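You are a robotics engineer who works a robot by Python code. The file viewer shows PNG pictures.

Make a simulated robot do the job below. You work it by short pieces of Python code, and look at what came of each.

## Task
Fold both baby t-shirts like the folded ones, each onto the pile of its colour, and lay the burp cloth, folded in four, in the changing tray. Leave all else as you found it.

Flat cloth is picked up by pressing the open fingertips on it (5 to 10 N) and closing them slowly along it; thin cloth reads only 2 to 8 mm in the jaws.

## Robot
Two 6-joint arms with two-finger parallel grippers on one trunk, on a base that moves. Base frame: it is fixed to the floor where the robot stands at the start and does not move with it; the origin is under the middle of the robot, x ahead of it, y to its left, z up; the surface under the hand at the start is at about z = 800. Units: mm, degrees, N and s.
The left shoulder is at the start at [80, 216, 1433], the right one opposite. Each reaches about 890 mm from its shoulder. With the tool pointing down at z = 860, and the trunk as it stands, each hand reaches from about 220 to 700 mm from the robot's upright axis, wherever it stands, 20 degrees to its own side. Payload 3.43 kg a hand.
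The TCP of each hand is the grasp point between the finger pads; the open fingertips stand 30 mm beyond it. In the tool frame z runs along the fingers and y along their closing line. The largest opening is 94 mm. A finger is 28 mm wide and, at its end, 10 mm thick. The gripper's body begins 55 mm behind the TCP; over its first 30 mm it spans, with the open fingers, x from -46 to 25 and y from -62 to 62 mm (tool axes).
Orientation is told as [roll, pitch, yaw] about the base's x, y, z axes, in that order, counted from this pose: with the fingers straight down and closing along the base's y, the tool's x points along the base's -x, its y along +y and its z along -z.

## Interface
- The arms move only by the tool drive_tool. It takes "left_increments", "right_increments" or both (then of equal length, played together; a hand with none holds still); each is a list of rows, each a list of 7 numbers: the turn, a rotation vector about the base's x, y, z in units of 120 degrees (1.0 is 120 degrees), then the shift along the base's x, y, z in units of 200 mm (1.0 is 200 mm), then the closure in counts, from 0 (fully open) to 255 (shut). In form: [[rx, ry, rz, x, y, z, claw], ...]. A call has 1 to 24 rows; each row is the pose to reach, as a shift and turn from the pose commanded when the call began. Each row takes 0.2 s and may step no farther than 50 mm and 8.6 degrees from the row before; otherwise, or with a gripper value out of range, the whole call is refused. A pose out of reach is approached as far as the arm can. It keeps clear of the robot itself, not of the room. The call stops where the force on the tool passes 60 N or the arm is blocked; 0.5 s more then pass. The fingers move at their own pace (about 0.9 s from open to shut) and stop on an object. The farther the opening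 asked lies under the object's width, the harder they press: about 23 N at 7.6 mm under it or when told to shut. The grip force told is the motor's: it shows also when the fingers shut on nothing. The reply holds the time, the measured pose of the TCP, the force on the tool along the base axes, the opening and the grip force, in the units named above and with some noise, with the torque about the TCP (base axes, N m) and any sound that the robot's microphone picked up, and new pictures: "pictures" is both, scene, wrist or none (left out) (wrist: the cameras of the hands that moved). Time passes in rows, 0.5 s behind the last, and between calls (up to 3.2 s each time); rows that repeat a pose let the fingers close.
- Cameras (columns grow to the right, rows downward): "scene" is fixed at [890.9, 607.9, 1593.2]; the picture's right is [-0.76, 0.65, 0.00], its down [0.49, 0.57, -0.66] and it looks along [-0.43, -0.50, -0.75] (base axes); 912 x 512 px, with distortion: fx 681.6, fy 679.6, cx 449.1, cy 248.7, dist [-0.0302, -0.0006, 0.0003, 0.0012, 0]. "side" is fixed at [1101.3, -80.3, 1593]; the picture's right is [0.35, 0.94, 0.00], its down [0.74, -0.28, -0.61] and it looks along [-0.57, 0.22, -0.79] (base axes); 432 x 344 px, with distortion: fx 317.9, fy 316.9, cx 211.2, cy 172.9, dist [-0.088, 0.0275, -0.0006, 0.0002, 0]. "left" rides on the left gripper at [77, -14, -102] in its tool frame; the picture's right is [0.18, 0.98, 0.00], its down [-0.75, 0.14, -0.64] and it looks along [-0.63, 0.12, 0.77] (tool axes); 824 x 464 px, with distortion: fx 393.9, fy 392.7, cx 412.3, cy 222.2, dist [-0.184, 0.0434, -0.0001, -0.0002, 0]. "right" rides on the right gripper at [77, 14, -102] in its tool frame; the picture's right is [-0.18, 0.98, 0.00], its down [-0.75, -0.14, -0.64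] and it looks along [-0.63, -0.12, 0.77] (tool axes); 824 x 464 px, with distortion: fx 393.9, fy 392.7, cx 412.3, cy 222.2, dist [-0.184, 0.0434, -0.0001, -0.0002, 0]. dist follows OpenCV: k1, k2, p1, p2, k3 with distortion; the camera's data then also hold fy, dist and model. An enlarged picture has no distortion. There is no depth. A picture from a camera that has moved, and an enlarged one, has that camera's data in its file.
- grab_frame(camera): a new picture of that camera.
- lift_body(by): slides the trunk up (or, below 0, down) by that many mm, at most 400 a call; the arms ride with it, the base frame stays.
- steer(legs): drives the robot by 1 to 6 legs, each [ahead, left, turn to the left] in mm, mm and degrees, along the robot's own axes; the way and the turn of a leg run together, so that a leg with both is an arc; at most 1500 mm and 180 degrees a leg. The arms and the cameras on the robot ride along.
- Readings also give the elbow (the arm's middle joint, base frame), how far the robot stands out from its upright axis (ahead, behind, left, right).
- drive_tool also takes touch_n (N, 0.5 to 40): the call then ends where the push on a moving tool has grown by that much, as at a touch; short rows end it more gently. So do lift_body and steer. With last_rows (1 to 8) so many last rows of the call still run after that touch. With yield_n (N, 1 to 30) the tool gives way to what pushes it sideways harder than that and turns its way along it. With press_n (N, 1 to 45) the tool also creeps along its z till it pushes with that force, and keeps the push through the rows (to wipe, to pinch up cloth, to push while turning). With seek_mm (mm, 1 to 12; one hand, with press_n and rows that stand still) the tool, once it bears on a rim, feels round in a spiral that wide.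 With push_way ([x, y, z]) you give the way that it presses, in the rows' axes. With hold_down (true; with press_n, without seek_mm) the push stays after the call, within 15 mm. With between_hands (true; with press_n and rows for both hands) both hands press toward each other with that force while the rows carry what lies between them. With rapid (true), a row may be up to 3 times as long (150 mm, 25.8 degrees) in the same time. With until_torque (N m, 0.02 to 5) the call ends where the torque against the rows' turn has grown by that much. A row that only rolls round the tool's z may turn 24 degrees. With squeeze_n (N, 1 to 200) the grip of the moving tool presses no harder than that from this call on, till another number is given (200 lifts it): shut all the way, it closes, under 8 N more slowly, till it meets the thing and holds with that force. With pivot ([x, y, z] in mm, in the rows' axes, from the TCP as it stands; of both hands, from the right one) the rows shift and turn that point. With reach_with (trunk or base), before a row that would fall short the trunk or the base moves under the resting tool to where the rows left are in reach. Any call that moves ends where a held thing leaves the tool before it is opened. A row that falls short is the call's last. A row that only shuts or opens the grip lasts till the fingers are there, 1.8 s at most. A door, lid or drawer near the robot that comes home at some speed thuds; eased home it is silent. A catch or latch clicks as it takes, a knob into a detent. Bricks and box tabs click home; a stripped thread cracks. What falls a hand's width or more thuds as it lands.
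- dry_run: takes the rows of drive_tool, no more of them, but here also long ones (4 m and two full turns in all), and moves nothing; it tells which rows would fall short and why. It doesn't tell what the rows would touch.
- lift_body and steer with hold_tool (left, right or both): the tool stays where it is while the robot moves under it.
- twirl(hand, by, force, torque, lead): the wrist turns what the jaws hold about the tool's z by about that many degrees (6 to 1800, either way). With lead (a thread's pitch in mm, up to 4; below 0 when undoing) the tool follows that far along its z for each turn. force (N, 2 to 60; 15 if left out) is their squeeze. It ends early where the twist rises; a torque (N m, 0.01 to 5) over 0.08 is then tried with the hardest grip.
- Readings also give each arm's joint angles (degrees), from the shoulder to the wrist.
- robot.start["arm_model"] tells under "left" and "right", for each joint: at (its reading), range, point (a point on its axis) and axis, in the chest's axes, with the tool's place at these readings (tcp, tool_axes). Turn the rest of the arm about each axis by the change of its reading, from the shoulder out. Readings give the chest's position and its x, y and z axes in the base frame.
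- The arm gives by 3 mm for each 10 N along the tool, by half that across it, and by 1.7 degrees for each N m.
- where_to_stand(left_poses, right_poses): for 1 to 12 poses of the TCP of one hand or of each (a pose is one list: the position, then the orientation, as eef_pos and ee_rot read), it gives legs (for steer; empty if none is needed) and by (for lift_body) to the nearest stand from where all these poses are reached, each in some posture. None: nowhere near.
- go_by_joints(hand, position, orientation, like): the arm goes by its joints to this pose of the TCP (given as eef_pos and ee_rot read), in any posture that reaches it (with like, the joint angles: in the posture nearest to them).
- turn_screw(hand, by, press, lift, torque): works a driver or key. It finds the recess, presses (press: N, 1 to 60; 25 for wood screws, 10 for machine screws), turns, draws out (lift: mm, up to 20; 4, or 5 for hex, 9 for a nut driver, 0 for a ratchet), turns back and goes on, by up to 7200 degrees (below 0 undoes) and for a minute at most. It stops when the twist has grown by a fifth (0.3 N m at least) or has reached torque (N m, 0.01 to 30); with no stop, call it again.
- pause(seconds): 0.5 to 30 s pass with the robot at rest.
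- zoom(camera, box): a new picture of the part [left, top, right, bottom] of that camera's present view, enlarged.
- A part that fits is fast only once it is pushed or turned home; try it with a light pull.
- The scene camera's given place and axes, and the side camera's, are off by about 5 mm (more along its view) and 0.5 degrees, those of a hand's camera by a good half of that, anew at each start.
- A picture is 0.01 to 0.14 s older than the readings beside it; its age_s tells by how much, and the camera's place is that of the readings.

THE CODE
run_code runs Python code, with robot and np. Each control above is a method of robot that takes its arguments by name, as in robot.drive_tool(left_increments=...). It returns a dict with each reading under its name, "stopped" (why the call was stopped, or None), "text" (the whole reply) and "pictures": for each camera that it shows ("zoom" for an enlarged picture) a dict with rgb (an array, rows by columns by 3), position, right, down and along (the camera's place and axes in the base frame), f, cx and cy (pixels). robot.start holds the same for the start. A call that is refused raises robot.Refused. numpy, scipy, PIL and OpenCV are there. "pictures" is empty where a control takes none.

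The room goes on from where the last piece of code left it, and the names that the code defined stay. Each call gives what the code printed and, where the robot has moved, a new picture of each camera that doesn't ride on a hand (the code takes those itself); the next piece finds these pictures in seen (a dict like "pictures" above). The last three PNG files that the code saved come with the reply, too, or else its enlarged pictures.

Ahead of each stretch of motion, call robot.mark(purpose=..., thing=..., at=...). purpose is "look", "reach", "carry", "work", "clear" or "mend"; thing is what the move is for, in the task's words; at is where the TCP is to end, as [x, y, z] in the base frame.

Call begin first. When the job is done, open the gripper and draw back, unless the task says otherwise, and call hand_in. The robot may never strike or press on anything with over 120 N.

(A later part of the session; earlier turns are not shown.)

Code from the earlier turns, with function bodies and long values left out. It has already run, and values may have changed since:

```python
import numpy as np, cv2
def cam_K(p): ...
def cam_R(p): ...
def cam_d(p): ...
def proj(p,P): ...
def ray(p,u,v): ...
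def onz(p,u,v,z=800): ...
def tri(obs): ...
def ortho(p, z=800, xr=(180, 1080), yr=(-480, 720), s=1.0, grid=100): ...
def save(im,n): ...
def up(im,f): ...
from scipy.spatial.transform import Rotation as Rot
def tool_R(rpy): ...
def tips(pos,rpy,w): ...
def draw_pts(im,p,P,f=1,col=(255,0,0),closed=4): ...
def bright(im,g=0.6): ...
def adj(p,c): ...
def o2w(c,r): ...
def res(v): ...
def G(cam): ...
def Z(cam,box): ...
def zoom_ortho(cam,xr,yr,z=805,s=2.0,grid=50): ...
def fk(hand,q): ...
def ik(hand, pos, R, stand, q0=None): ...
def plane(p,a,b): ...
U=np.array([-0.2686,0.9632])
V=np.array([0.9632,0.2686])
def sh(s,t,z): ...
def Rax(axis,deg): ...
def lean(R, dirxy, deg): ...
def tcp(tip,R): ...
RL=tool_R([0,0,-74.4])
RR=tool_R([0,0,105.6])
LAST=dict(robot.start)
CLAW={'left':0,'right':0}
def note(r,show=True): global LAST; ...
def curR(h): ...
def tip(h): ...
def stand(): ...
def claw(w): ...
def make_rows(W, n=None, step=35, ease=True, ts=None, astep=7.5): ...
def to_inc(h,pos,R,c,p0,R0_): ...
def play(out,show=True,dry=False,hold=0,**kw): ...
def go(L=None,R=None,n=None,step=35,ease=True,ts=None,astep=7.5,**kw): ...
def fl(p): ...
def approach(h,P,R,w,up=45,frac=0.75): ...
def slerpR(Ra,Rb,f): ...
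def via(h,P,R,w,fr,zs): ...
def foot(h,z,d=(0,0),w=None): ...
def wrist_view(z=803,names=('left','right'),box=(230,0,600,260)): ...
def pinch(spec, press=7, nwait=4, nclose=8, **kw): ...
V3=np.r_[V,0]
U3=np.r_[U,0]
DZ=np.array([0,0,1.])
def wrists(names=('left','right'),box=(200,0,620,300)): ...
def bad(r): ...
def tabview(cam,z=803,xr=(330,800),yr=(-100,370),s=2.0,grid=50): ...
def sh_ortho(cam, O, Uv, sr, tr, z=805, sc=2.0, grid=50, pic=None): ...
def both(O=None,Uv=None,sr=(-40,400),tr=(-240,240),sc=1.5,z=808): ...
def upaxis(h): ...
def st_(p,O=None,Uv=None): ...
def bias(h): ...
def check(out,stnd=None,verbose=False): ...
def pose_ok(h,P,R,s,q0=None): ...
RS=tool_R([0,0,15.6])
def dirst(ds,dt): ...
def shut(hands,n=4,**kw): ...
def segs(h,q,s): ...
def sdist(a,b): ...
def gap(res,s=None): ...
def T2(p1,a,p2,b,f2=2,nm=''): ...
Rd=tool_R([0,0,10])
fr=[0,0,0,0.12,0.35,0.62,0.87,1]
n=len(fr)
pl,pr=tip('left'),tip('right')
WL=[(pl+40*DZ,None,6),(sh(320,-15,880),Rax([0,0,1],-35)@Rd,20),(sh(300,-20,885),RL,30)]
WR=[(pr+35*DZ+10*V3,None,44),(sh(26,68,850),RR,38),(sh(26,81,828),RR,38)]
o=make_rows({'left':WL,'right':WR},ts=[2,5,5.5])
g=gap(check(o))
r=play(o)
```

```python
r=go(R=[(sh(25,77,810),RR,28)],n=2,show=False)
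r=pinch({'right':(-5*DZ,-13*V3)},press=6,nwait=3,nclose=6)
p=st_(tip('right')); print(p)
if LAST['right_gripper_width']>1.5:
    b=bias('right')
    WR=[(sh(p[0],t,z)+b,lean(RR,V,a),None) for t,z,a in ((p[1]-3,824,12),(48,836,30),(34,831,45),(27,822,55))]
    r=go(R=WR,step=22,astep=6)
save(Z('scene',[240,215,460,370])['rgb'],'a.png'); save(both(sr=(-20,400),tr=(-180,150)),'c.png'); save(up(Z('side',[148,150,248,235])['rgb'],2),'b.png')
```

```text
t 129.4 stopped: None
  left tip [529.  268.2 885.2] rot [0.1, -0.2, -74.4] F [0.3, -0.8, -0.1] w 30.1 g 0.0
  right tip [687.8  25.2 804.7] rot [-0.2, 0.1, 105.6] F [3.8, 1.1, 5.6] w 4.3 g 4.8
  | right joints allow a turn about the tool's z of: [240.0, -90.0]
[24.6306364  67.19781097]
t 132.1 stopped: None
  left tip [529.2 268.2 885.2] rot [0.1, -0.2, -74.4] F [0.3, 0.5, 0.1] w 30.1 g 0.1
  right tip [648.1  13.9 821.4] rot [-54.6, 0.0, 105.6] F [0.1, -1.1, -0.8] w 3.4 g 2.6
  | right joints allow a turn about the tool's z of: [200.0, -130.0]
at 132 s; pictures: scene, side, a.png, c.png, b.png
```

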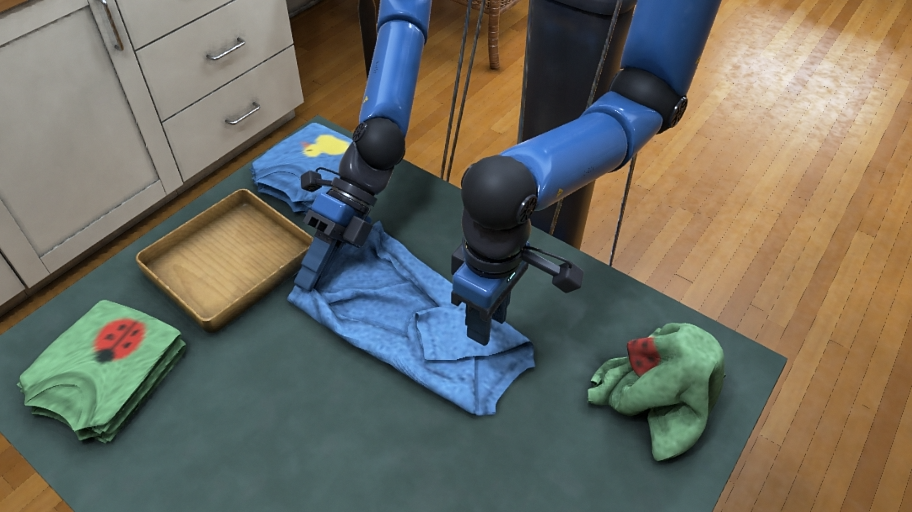

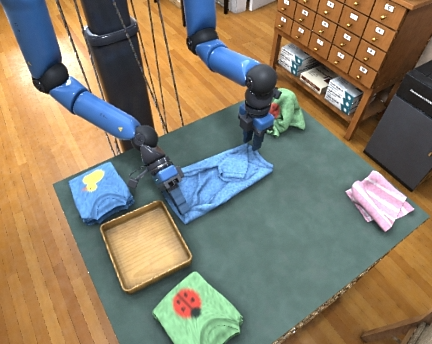

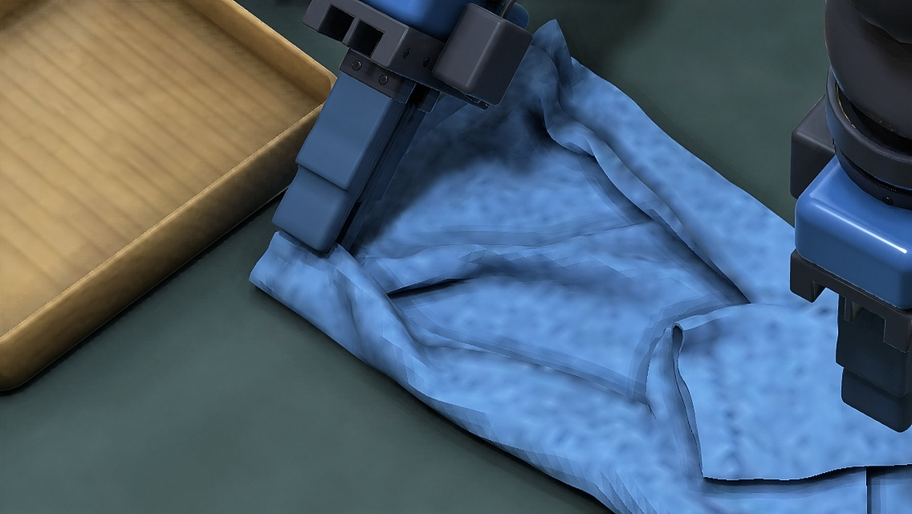

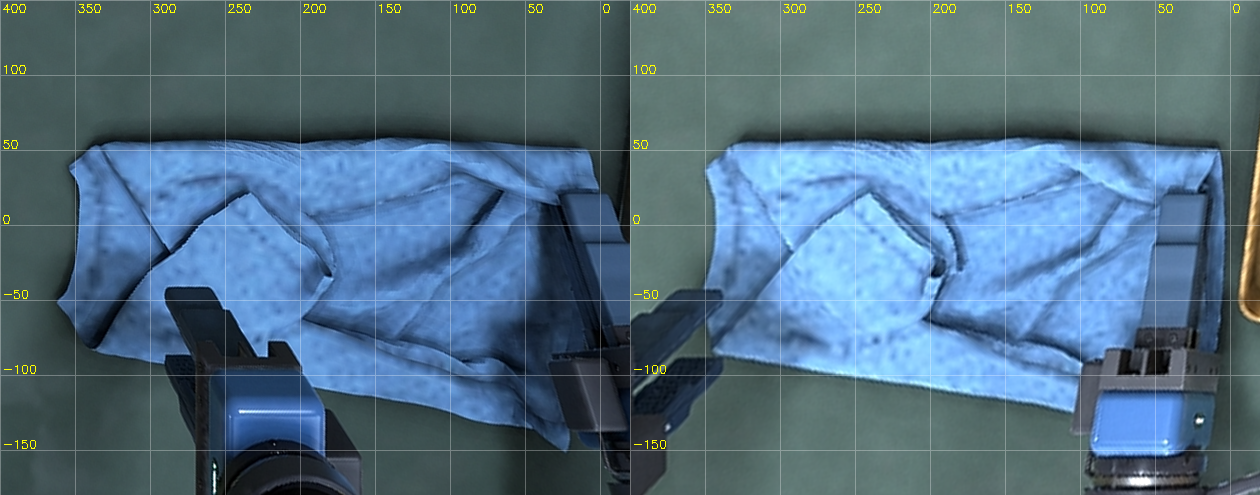

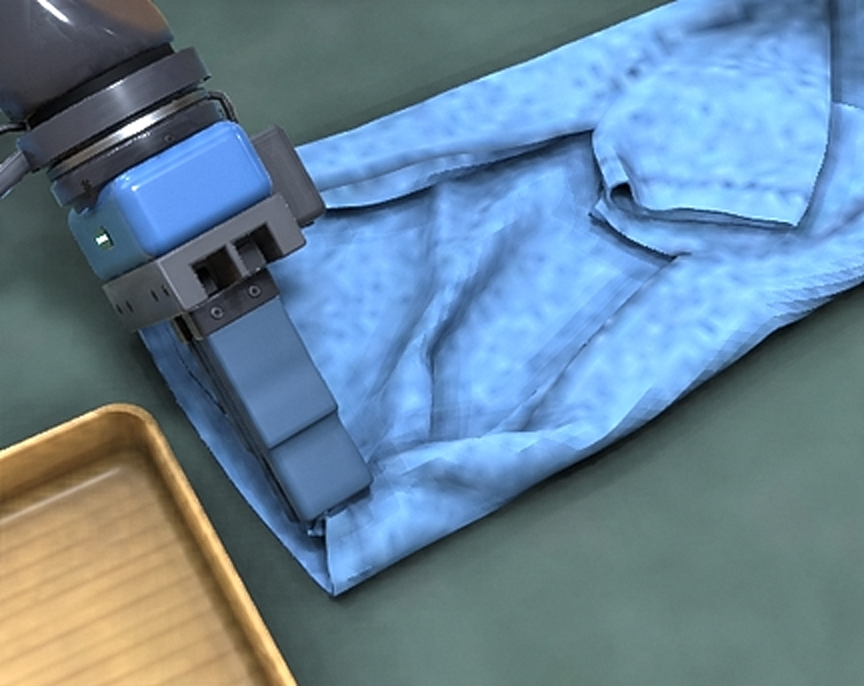

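```python
p=tip('right'); y=upaxis('right')
WR=[(p+5*y-3*V3,None,16),(p+4*y-28*V3,None,18),(p+5*y-50*V3+14*DZ,lean(RR,V,42),24),(sh(33,-112,848),lean(RR,V,8),30),(sh(35,-131,826),RR,30)]
pl=tip('left'); PLa=sh(172,-78,826)
WL=[(pl+(PLa-pl)*f*np.array([1,1,0])+DZ*dz,RL,30) for f,dz in ((0.05,0),(0.2,-3),(0.45,-8),(0.92,-35),(1,-59))]
o=make_rows({'left':WL,'right':WR},ts=[2.5,2,2.2,5,2],n=14,ease=False); g=gap(check(o)); r=play(o,dry=True)
robot.mark(purpose='mend',thing='near side of the blue baby t-shirt',at=fl(sh(35,-118,833)))
if 'short' not in r['text'] and g>10:
    r=play(o)
    save(wrist_view(z=808,box=(200,0,620,300)),'a.png'); save(both(sr=(-20,400),tr=(-180,150)),'c.png')
```

```text
left err 0.0 min [ -29.   -3.    0.   99.    0. -106.  -82.] max [ -6.  -1.   0. 108.   0. -96. -59.] elbow z 1066.0
right err 0.0 min [-31. -19.   0.  92. -45. -95. -65.] max [-27. -13.   0. 114.   0. -32. -33.] elbow z 1068.0
arm gap [206 202 198 189 176 157 138 121 104  89  77  68  59  51]
dry 14 rows: every row is in reach
t 135.5 stopped: None
  left tip [509.5 127.5 826.3] rot [0.1, 0.0, -74.4] F [-0.6, 0.1, 0.4] w 30.1 g 0.0
  right tip [493.3 -15.4 825.6] rot [0.0, -0.1, 105.7] F [-0.2, -0.3, 0.3] w 32.6 g 0.0
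  | left joints allow a turn about the tool's z of: [110.0, -230.0] | right joints allow a turn about the tool's z of: [230.0, -100.0]
at 136 s; pictures: scene, side, a.png, c.png
```

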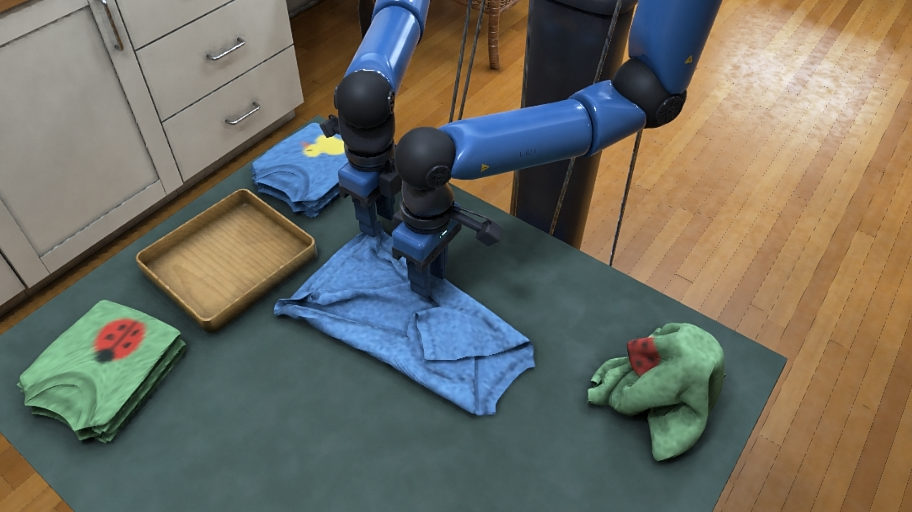

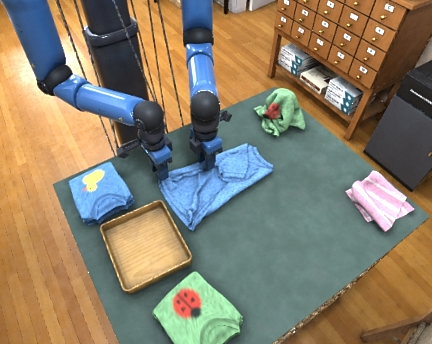

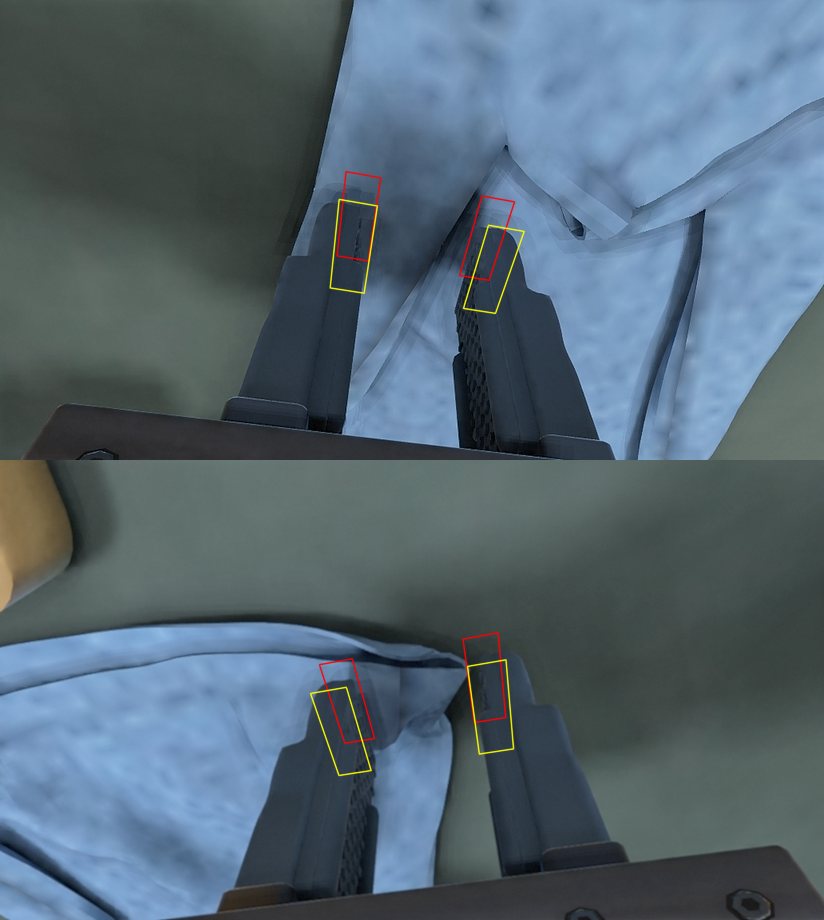

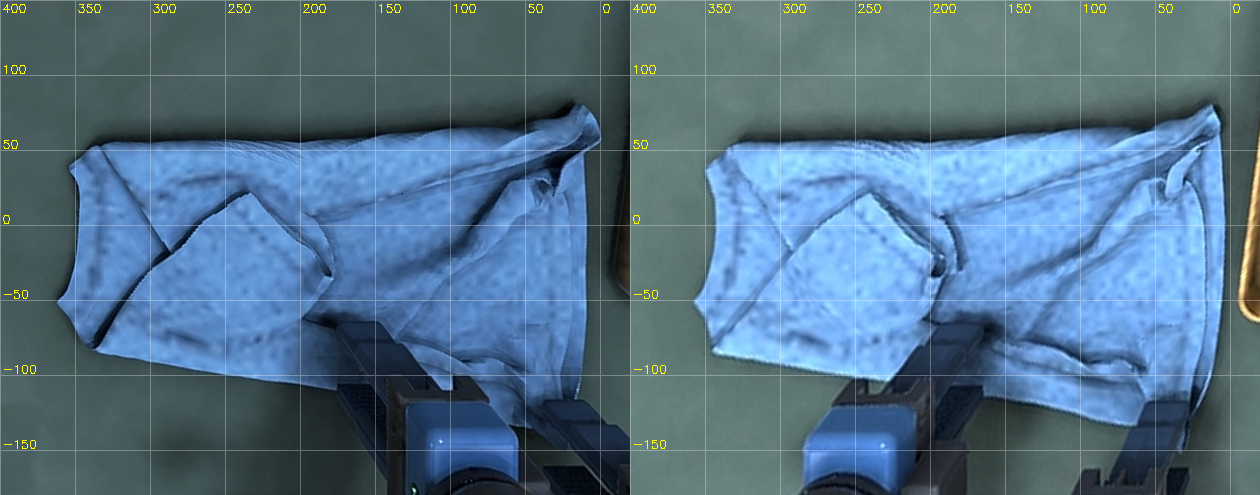

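```python
pl,pr=tip('left'),tip('right')
WL=[(sh(172,-77,807.5),None,30),(sh(172,-65,807.5),None,0),(sh(172,-65,807.5),None,0)]
WR=[(sh(37,-128,815),None,30),(sh(37,-128,809),None,30),(sh(37,-128,809),None,30)]
r=go(L=WL,R=WR,ts=[2,4,2],n=8,ease=False)
r=pinch({'right':(-4*DZ,15*V3)},press=6,nwait=3,nclose=6)
print(st_(tip('left')),st_(tip('right')))
save(wrists(),'a.png')
```

```text
t 137.2 stopped: None
  left tip [519.3 131.3 805.6] rot [-0.2, 0.0, -74.4] F [-1.1, -0.1, 0.8] w 3.0 g 5.6
  right tip [497.5 -16.1 809.6] rot [0.0, -0.1, 105.7] F [0.1, 0.6, 0.1] w 29.6 g 0.0
  | left joints allow a turn about the tool's z of: [110.0, -230.0] | right joints allow a turn about the tool's z of: [230.0, -100.0]
t 139.6 stopped: None
  left tip [519.6 132.2 807. ] rot [-0.1, 0.0, -74.4] F [-0.5, 0.5, 1.1] w 3.0 g 5.8
  right tip [511.8 -12.1 801.7] rot [0.2, -0.2, 105.7] F [-3.0, -0.9, 6.6] w 2.9 g 23.0
  | right joints allow a turn about the tool's z of: [230.0, -100.0]
[172.87014334 -66.03667724] [  35.98365738 -112.38805017]
at 140 s; pictures: scene, side, a.png
```

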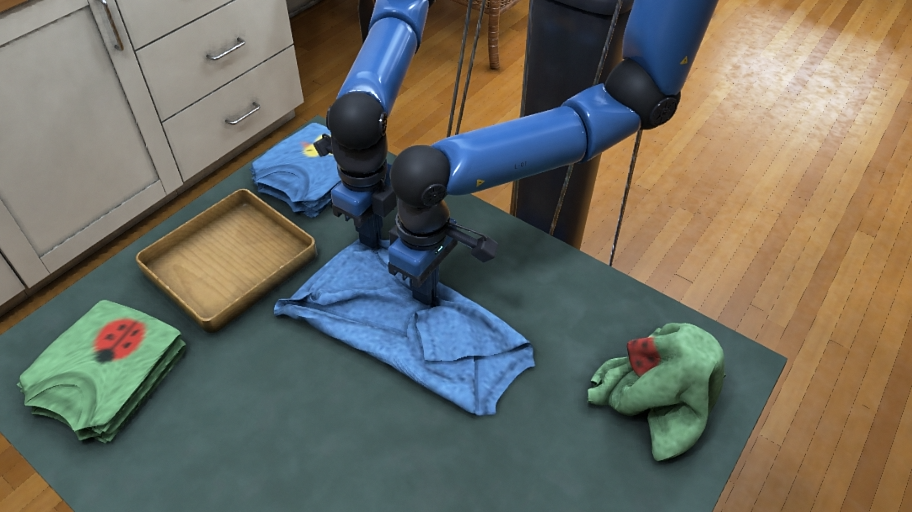

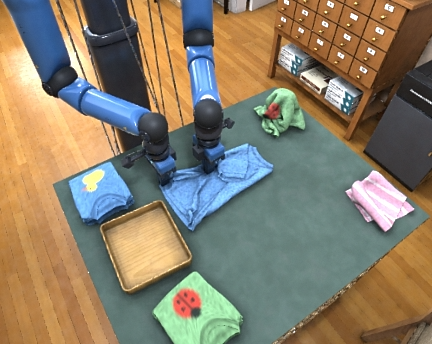

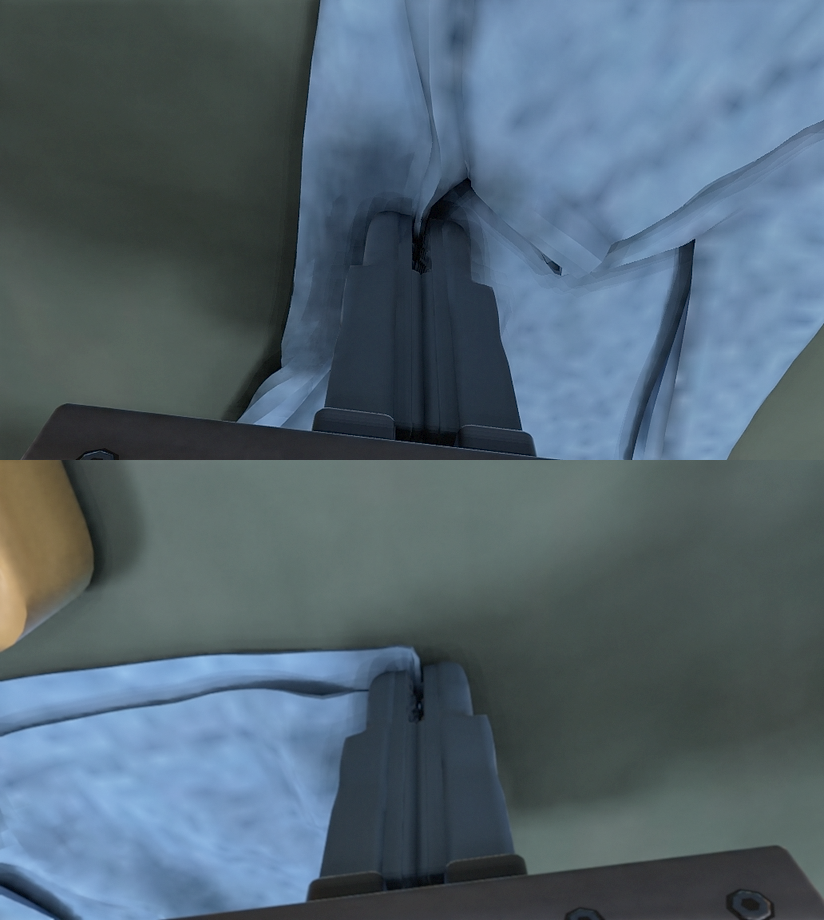

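```python
b=bias('right')
WL=[(sh(173,t,z),lean(RL,-V,a),None) for t,z,a in ((-64,817,2),(-58,824,8),(-52,822,14),(-48,818,18))]
WR=[(sh(36,t,z)+b,lean(RR,-V,a),None) for t,z,a in ((-108,824,2),(-86,837,10),(-68,830,18),(-59,819,25))]
o=make_rows({'left':WL,'right':WR},step=20,astep=6); g=gap(check(o)); r=play(o,dry=True)
if 'short' not in r['text'] and g>10:
    r=play(o)
    save(wrists(),'a.png'); save(both(sr=(-20,400),tr=(-180,150)),'c.png')
```

```text
left err 0.0 min [ -28.   -1.    0.   77.    0. -106.  -65.] max [-22.  12.   0.  94.   8. -93. -60.] elbow z 1066.0
right err 0.0 min [ -26.   -9.    0.   74.    0. -112.  -73.] max [-18.  13.   0. 104.   7. -94. -66.] elbow z 1065.0
arm gap [49 49 46 43 41 41 42]
dry 7 rows: every row is in reach
t 141.5 stopped: None
  left tip [538.7 136.3 817.4] rot [-18.0, 0.2, -74.4] F [0.3, 0.6, -0.4] w 2.7 g 5.6
  right tip [561.7   1.8 821.6] rot [24.9, 0.3, 105.8] F [-0.2, 0.0, 0.5] w 2.9 g 22.6
  | left joints allow a turn about the tool's z of: [100.0, -230.0] | right joints allow a turn about the tool's z of: [240.0, -100.0]
at 141 s; pictures: scene, side, a.png, c.png
```

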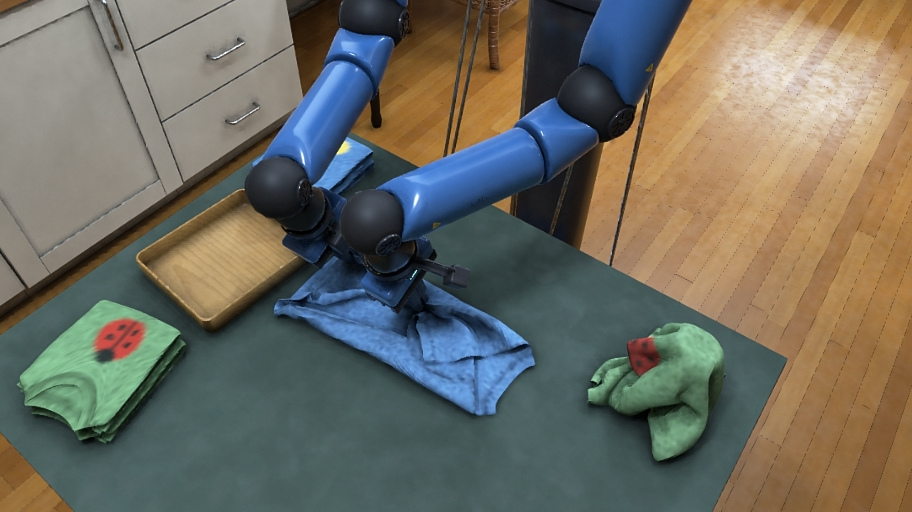

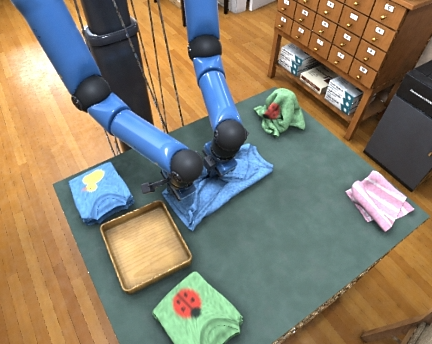

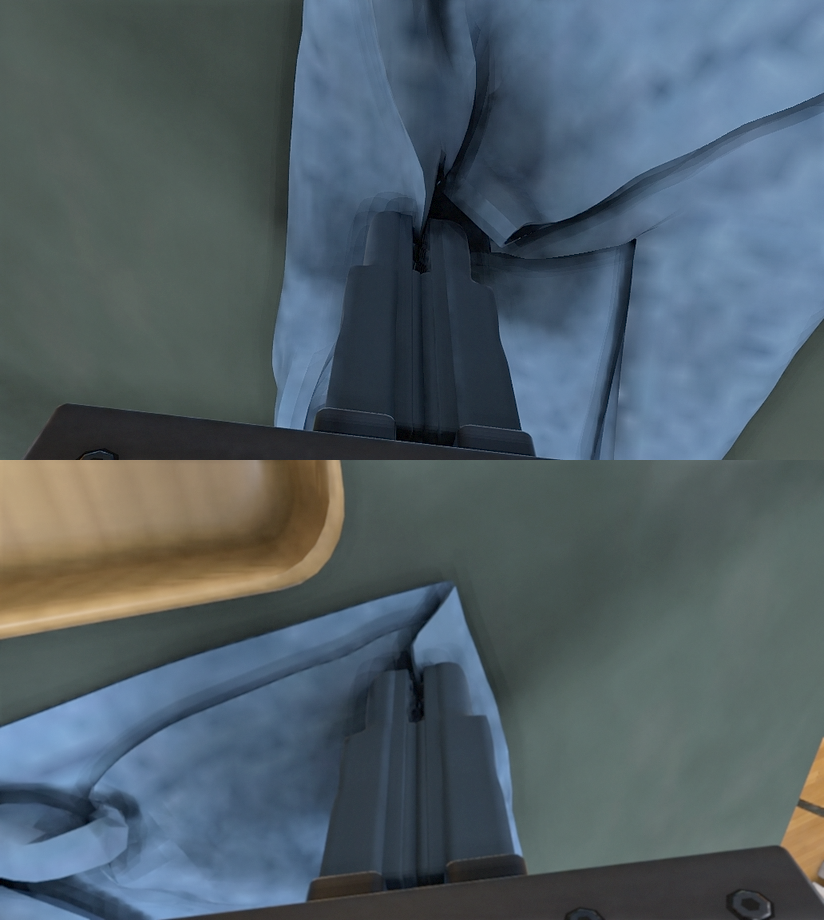

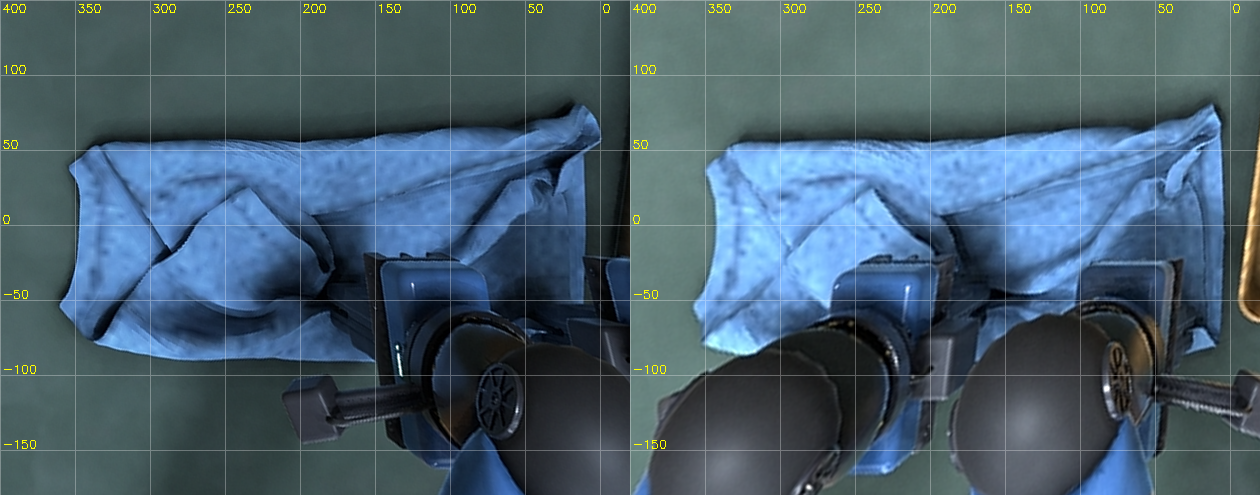

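```python
WL=[(sh(173,-44,818),None,16),(sh(172,-24,817),lean(RL,-V,16),18),(sh(176,-18,845),lean(RL,-V,6),12),(sh(228,-72,850),RL,4),(sh(243,-76,819),RL,4),(sh(243,-30,817),RL,4),(sh(242,28,817),RL,4),(sh(250,36,850),RL,8),(sh(330,20,895),Rax([0,0,1],25)@RL,20)]
WR=[(sh(36,-55,819),None,16),(sh(36,-34,818),lean(RR,-V,25),18),(sh(36,-14,822),lean(RR,-V,20),20),(sh(32,-5,850),lean(RR,-V,6),26),(sh(20,-5,870),RR,30),(sh(5,0,880),RR,30),(sh(0,5,885),RR,30),(sh(0,5,885),RR,30),(sh(0,5,885),RR,30)]
o=make_rows({'left':WL,'right':WR},ts=[2.5,2,1.6,3,1.8,3,3,1.5,3.6],n=22,ease=False); g=gap(check(o)); r=play(o,dry=True)
if 'short' not in r['text'] and g>10:
    r=play(o)
    save(Z('scene',[250,215,560,430])['rgb'],'a.png'); save(both(sr=(-20,400),tr=(-140,120)),'c.png'); save(bright(G('right')['rgb']),'b.png')
```

```text
left err 0.0 min [ -23.   -8.    0.   74.    0. -107.  -76.] max [ -1.  14.   0. 106.   7. -92. -62.] elbow z 1065.0
right err 0.0 min [ -18.    6.    0.   67.    0. -111.  -78.] max [ -14.   18.    0.   98.    7. -103.  -73.] elbow z 1072.0
arm gap [ 39  39  41  41  46  55  68  94 115 129 142 147 147 147 146 147 151 156
 164 180 204 231]
dry 22 rows: every row is in reach
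t 146.3 stopped: None
  left tip [558.5 307.4 897.3] rot [0.1, -0.1, -49.6] F [0.0, 0.5, -0.5] w 20.1 g 0.0
  right tip [633.3 -15.2 884.5] rot [0.3, -0.2, 105.4] F [0.1, -0.5, 0.1] w 29.9 g 0.0
  | left joints allow a turn about the tool's z of: [110.0, -230.0] | right joints allow a turn about the tool's z of: [250.0, -90.0]
at 146 s; pictures: scene, side, a.png, c.png, b.png
```

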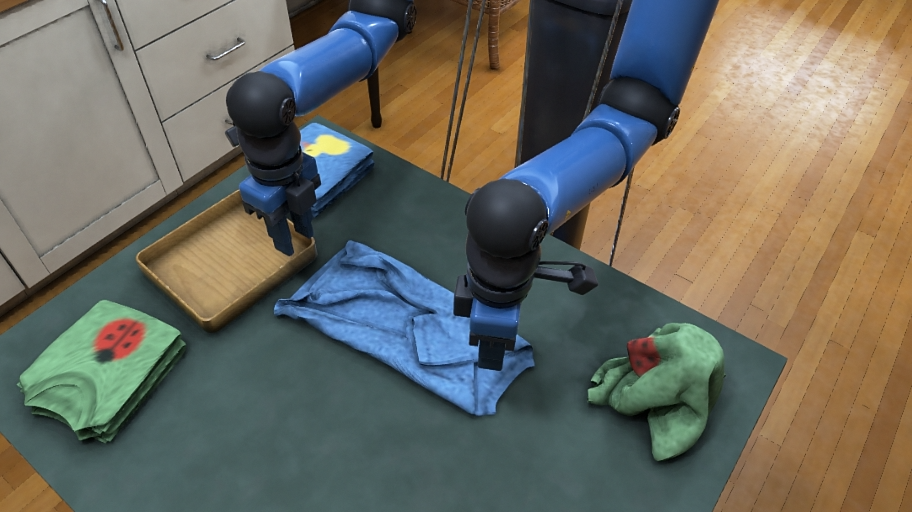

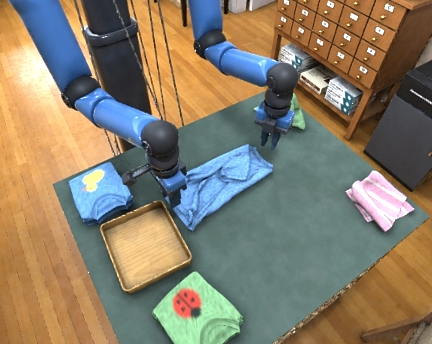

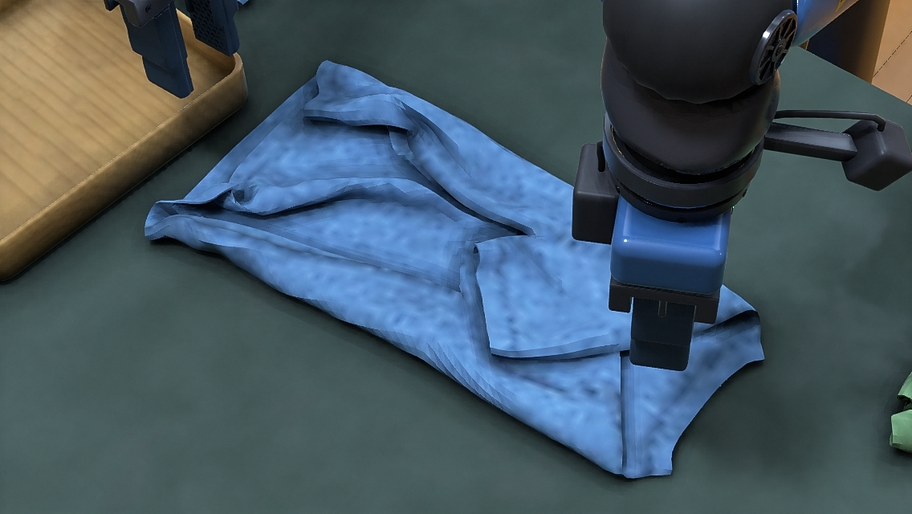

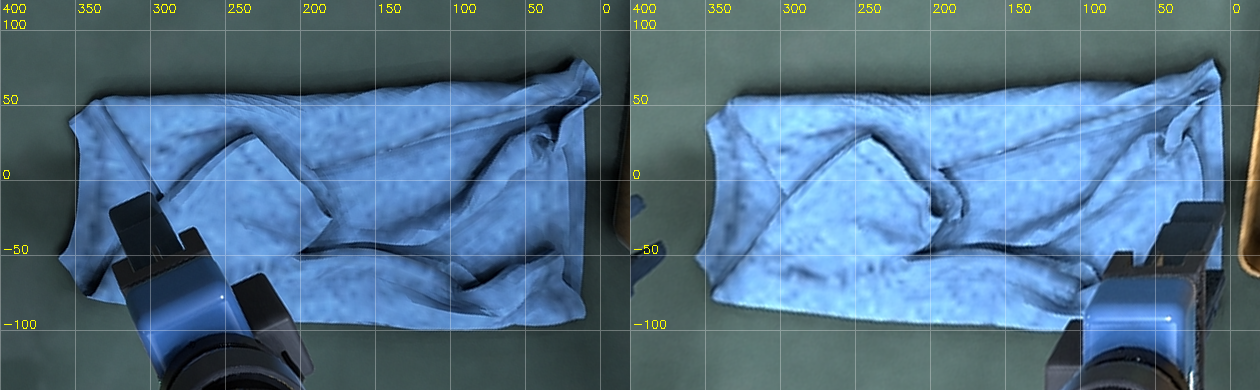

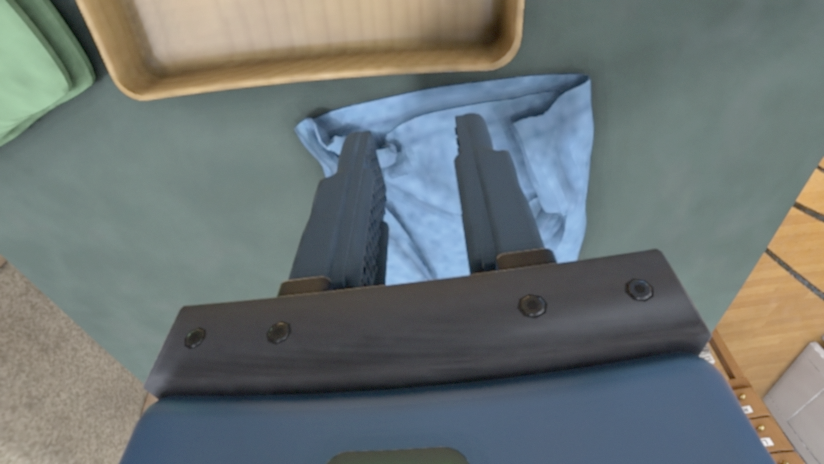

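```python
pa=Z('scene',[265,270,385,345]); pb=Z('side',[166,186,226,234]); pc=Z('right',[280,90,440,220])
save(bright(pa['rgb'],0.75),'a.png'); save(up(pb['rgb'],2),'b.png'); save(bright(pc['rgb'],0.8),'c.png')
```

```text
at 146 s; pictures: a.png, b.png, c.png
```

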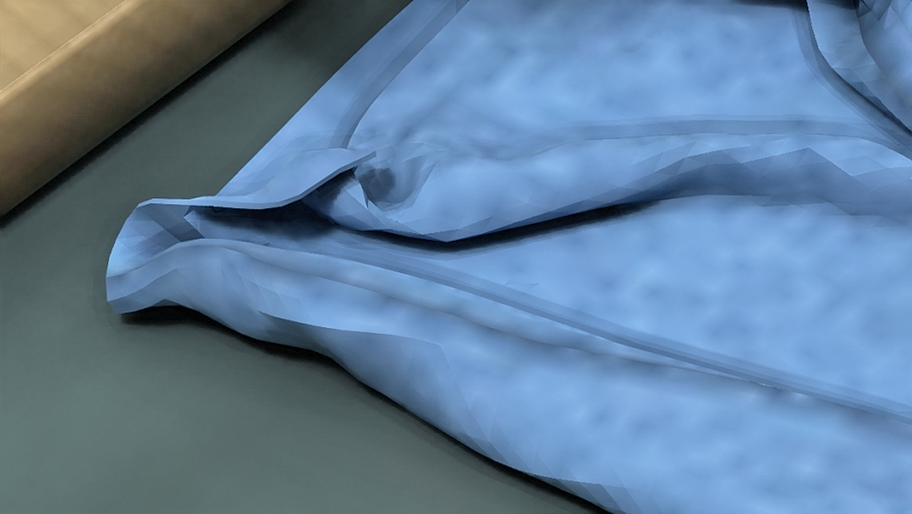

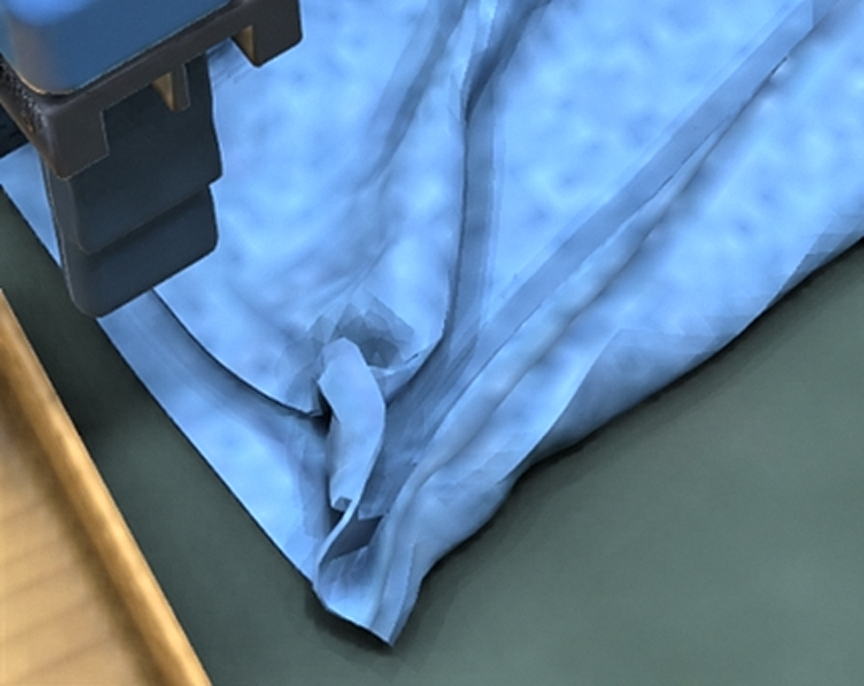

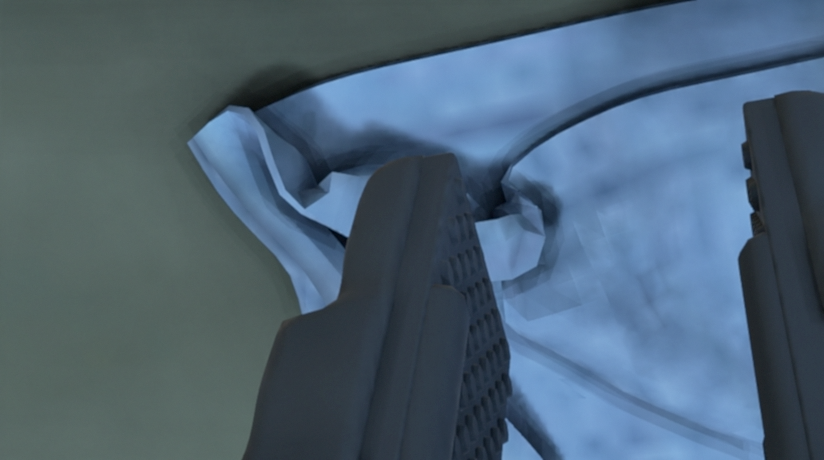

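```python
Xa=T2(pa,(108,285),pb,(390,643),nm='tip'); Xb=T2(pa,(150,202),pb,(316,572),nm='arch'); Xc=T2(pa,(372,155),pb,(343,340),nm='twist')
Pg=sh(22,76,807)
WR=[(sh(18,62,850),RR,28),(Pg+20*DZ,RR,28),(Pg,RR,28)]
robot.mark(purpose='mend',thing='hem corner of the blue baby t-shirt',at=fl(tcp(Pg,RR)))
r=go(R=WR,ts=[2.5,1.6,1.4],n=6)
save(wrists(('right',)),'a.png')
```

```text
tip world [704.2  16.2 810.5] st [11.6 80.6] err 1.9
arch world [687.5   7.1 815.6] st [ 7.3 62. ] err 1.8
twist world [644.1  28.2 819. ] st [39.2 25.9] err 0.2
t 147.9 stopped: None
  left tip [559.  306.6 896.8] rot [0.1, -0.2, -49.6] F [0.5, -0.3, 0.4] w 20.1 g 0.0
  right tip [696.7  25.1 807.6] rot [-0.2, 0.2, 105.7] F [0.0, -0.1, 1.0] w 27.7 g 0.0
  | right joints allow a turn about the tool's z of: [250.0, -90.0]
at 148 s; pictures: scene, side, a.png
```

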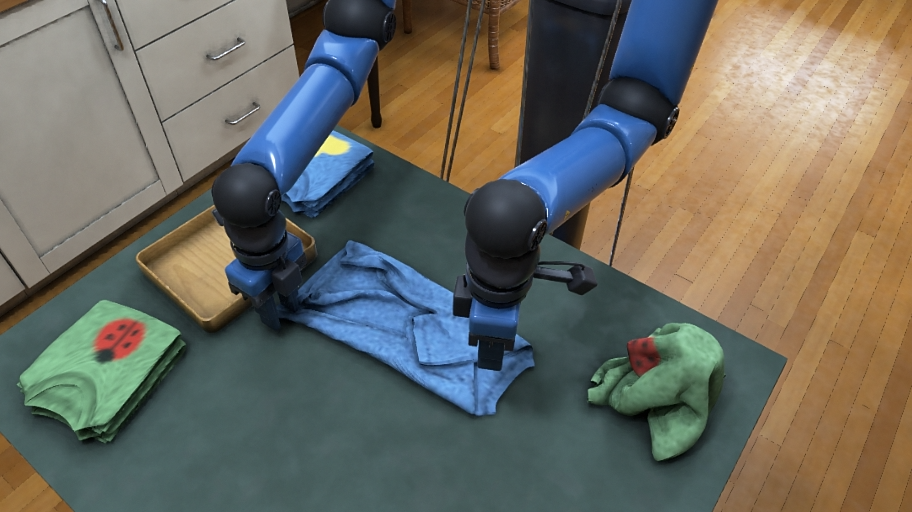

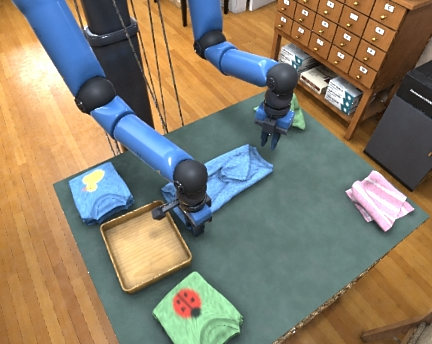

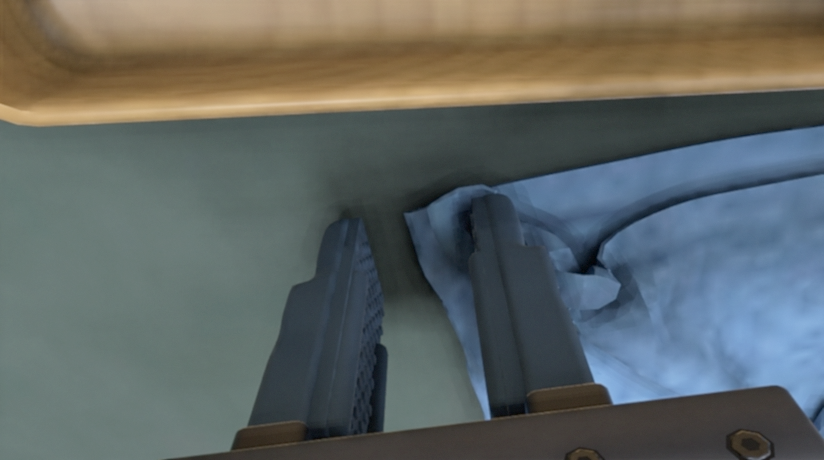

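```python
pr=tip('right')
r=go(R=[(pr-2.5*DZ-12*V3,None,0),(pr-2.5*DZ-12*V3,None,0)],ts=[4,2],n=6,ease=False)
p=st_(tip('right')); print(p)
if LAST['right_gripper_width']>1.2:
    WR=[(sh(s_,t,z),lean(RR,V,a),None) for s_,t,z,a in ((22,p[1]-4,826,12),(23,42,842,30),(24,18,838,45),(25,6,826,55))]
    r=go(R=WR,step=22,astep=6)
save(Z('scene',[240,215,460,370])['rgb'],'a.png'); save(both(sr=(-20,400),tr=(-140,120)),'c.png'); save(up(Z('side',[148,150,248,235])['rgb'],2),'b.png')
```

```text
t 150.2 stopped: None
  left tip [559.  306.7 896.8] rot [0.1, -0.2, -49.6] F [0.6, -0.5, -0.1] w 20.1 g 0.1
  right tip [684.6  21.4 804.7] rot [-0.1, 0.2, 105.7] F [0.1, -1.1, 1.1] w 2.7 g 22.6
  | right joints allow a turn about the tool's z of: [240.0, -90.0]
[21.8740341 63.0695932]
t 152.9 stopped: None
  left tip [559.  306.6 896.8] rot [0.1, -0.2, -49.6] F [0.9, -0.6, 0.2] w 20.1 g 0.0
  right tip [629.6   8.  826.1] rot [-55.3, -0.1, 105.7] F [0.1, 0.1, 0.6] w 2.7 g 23.1
  | right joints allow a turn about the tool's z of: [200.0, -140.0]
at 153 s; pictures: scene, side, a.png, c.png, b.png
```

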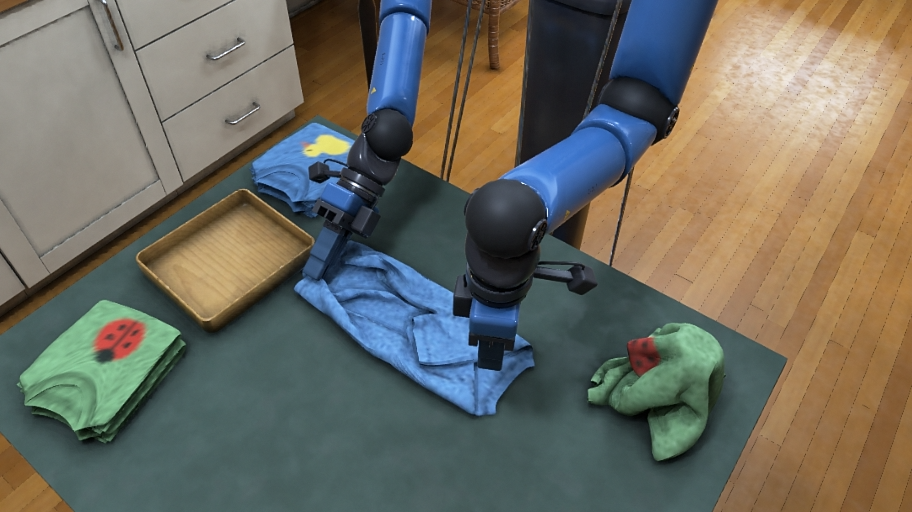

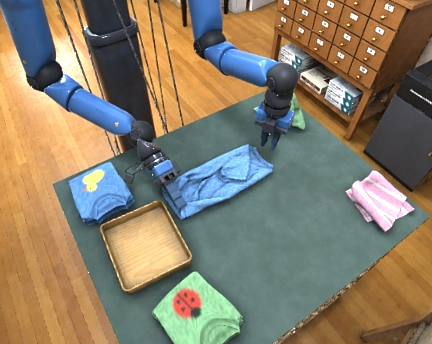

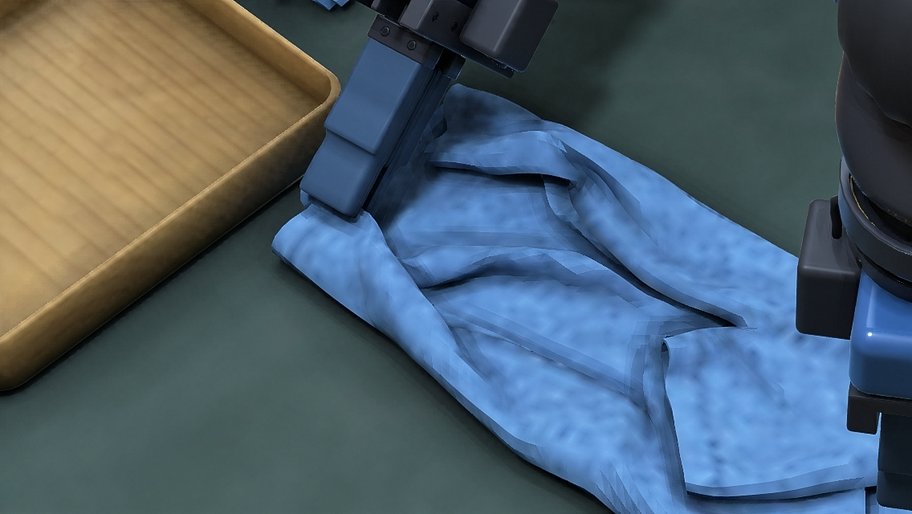

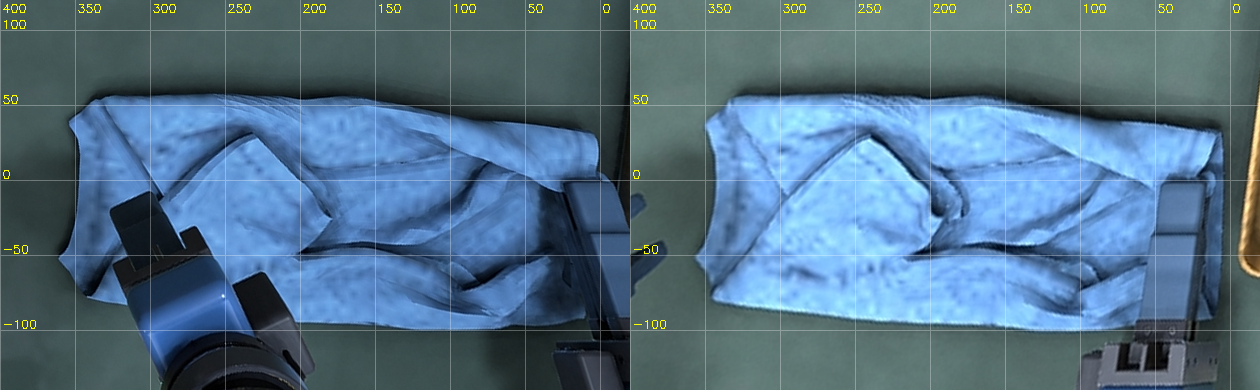

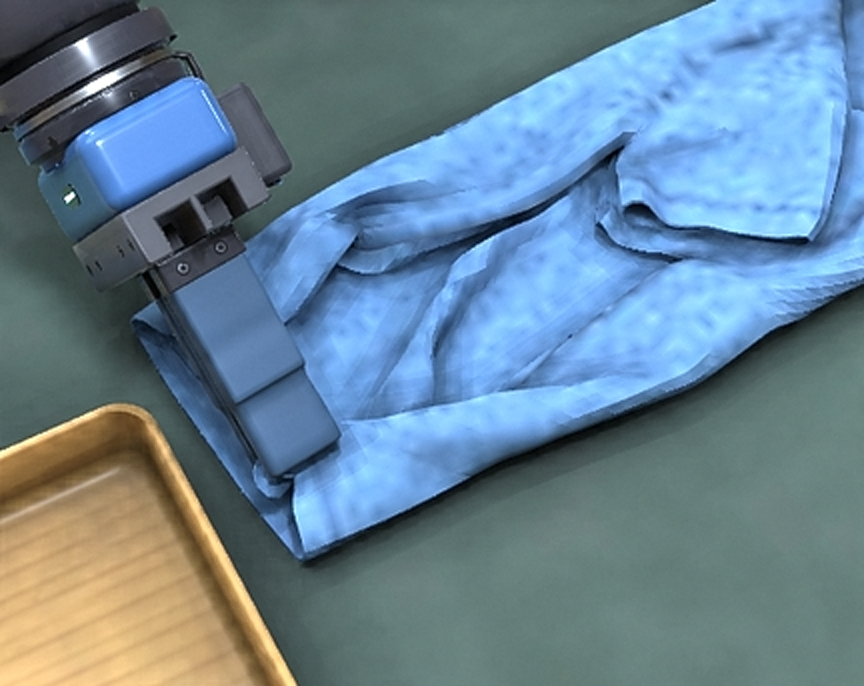

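```python
p=tip('right'); y=upaxis('right')
R2=tool_R([0,0,12.8])
WR=[(p+3*y-3*V3-2*DZ,None,14),(p+2*y-24*V3-3*DZ,None,16),(p+4*y-42*V3+14*DZ,lean(RR,V,44),22),(sh(90,-45,885),slerpR(lean(RR,V,44),R2,0.45),30),(sh(250,-20,880),R2,36)]
pl=tip('left'); PW=np.array([520,470,935.]); RW=tool_R([0,0,-20])
WL=[(pl+(PW-pl)*f,slerpR(curR('left'),RW,f),30) for f in (0.1,0.25,0.45,0.85,1)]
o=make_rows({'left':WL,'right':WR},ts=[3,2,1.8,6.5,7.5],n=21,ease=False); g=gap(check(o)); r=play(o,dry=True)
robot.mark(purpose='reach',thing='collar of the blue baby t-shirt',at=fl(sh(282,-12,835)))
if 'short' not in r['text'] and g>10:
    r=play(o)
    save(Z('scene',[250,215,560,430])['rgb'],'a.png'); save(both(sr=(-20,400),tr=(-140,120)),'c.png'); save(bright(G('right')['rgb']),'b.png')
```

```text
left err 0.0 min [  -0.    5.    0.  100.   -0. -112.  -62.] max [  23.   12.    0.  103.    0. -107.  -57.] elbow z 1073.0
right err 0.0 min [ -45.  -22.    0.   75.  -50. -101.  -47.] max [-31.  22.   0. 111.   0. -33.  46.] elbow z 1066.0
arm gap [233 238 245 253 252 249 246 234 221 208 196 186 178 173 168 161 154 145
 137 129 114]
dry 21 rows: every row is in reach
t 158.0 stopped: None
  left tip [521.3 471.1 933.6] rot [0.0, 0.3, -19.9] F [-0.9, -0.9, 0.4] w 29.5 g 0.0
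  right tip [543.4 220.2 880.7] rot [0.2, 0.1, 13.0] F [-0.4, -0.4, 0.7] w 36.1 g 0.0
  | left joints allow a turn about the tool's z of: [110.0, -220.0] | right joints allow a turn about the tool's z of: [120.0, -210.0]
at 158 s; pictures: scene, side, a.png, c.png, b.png
```

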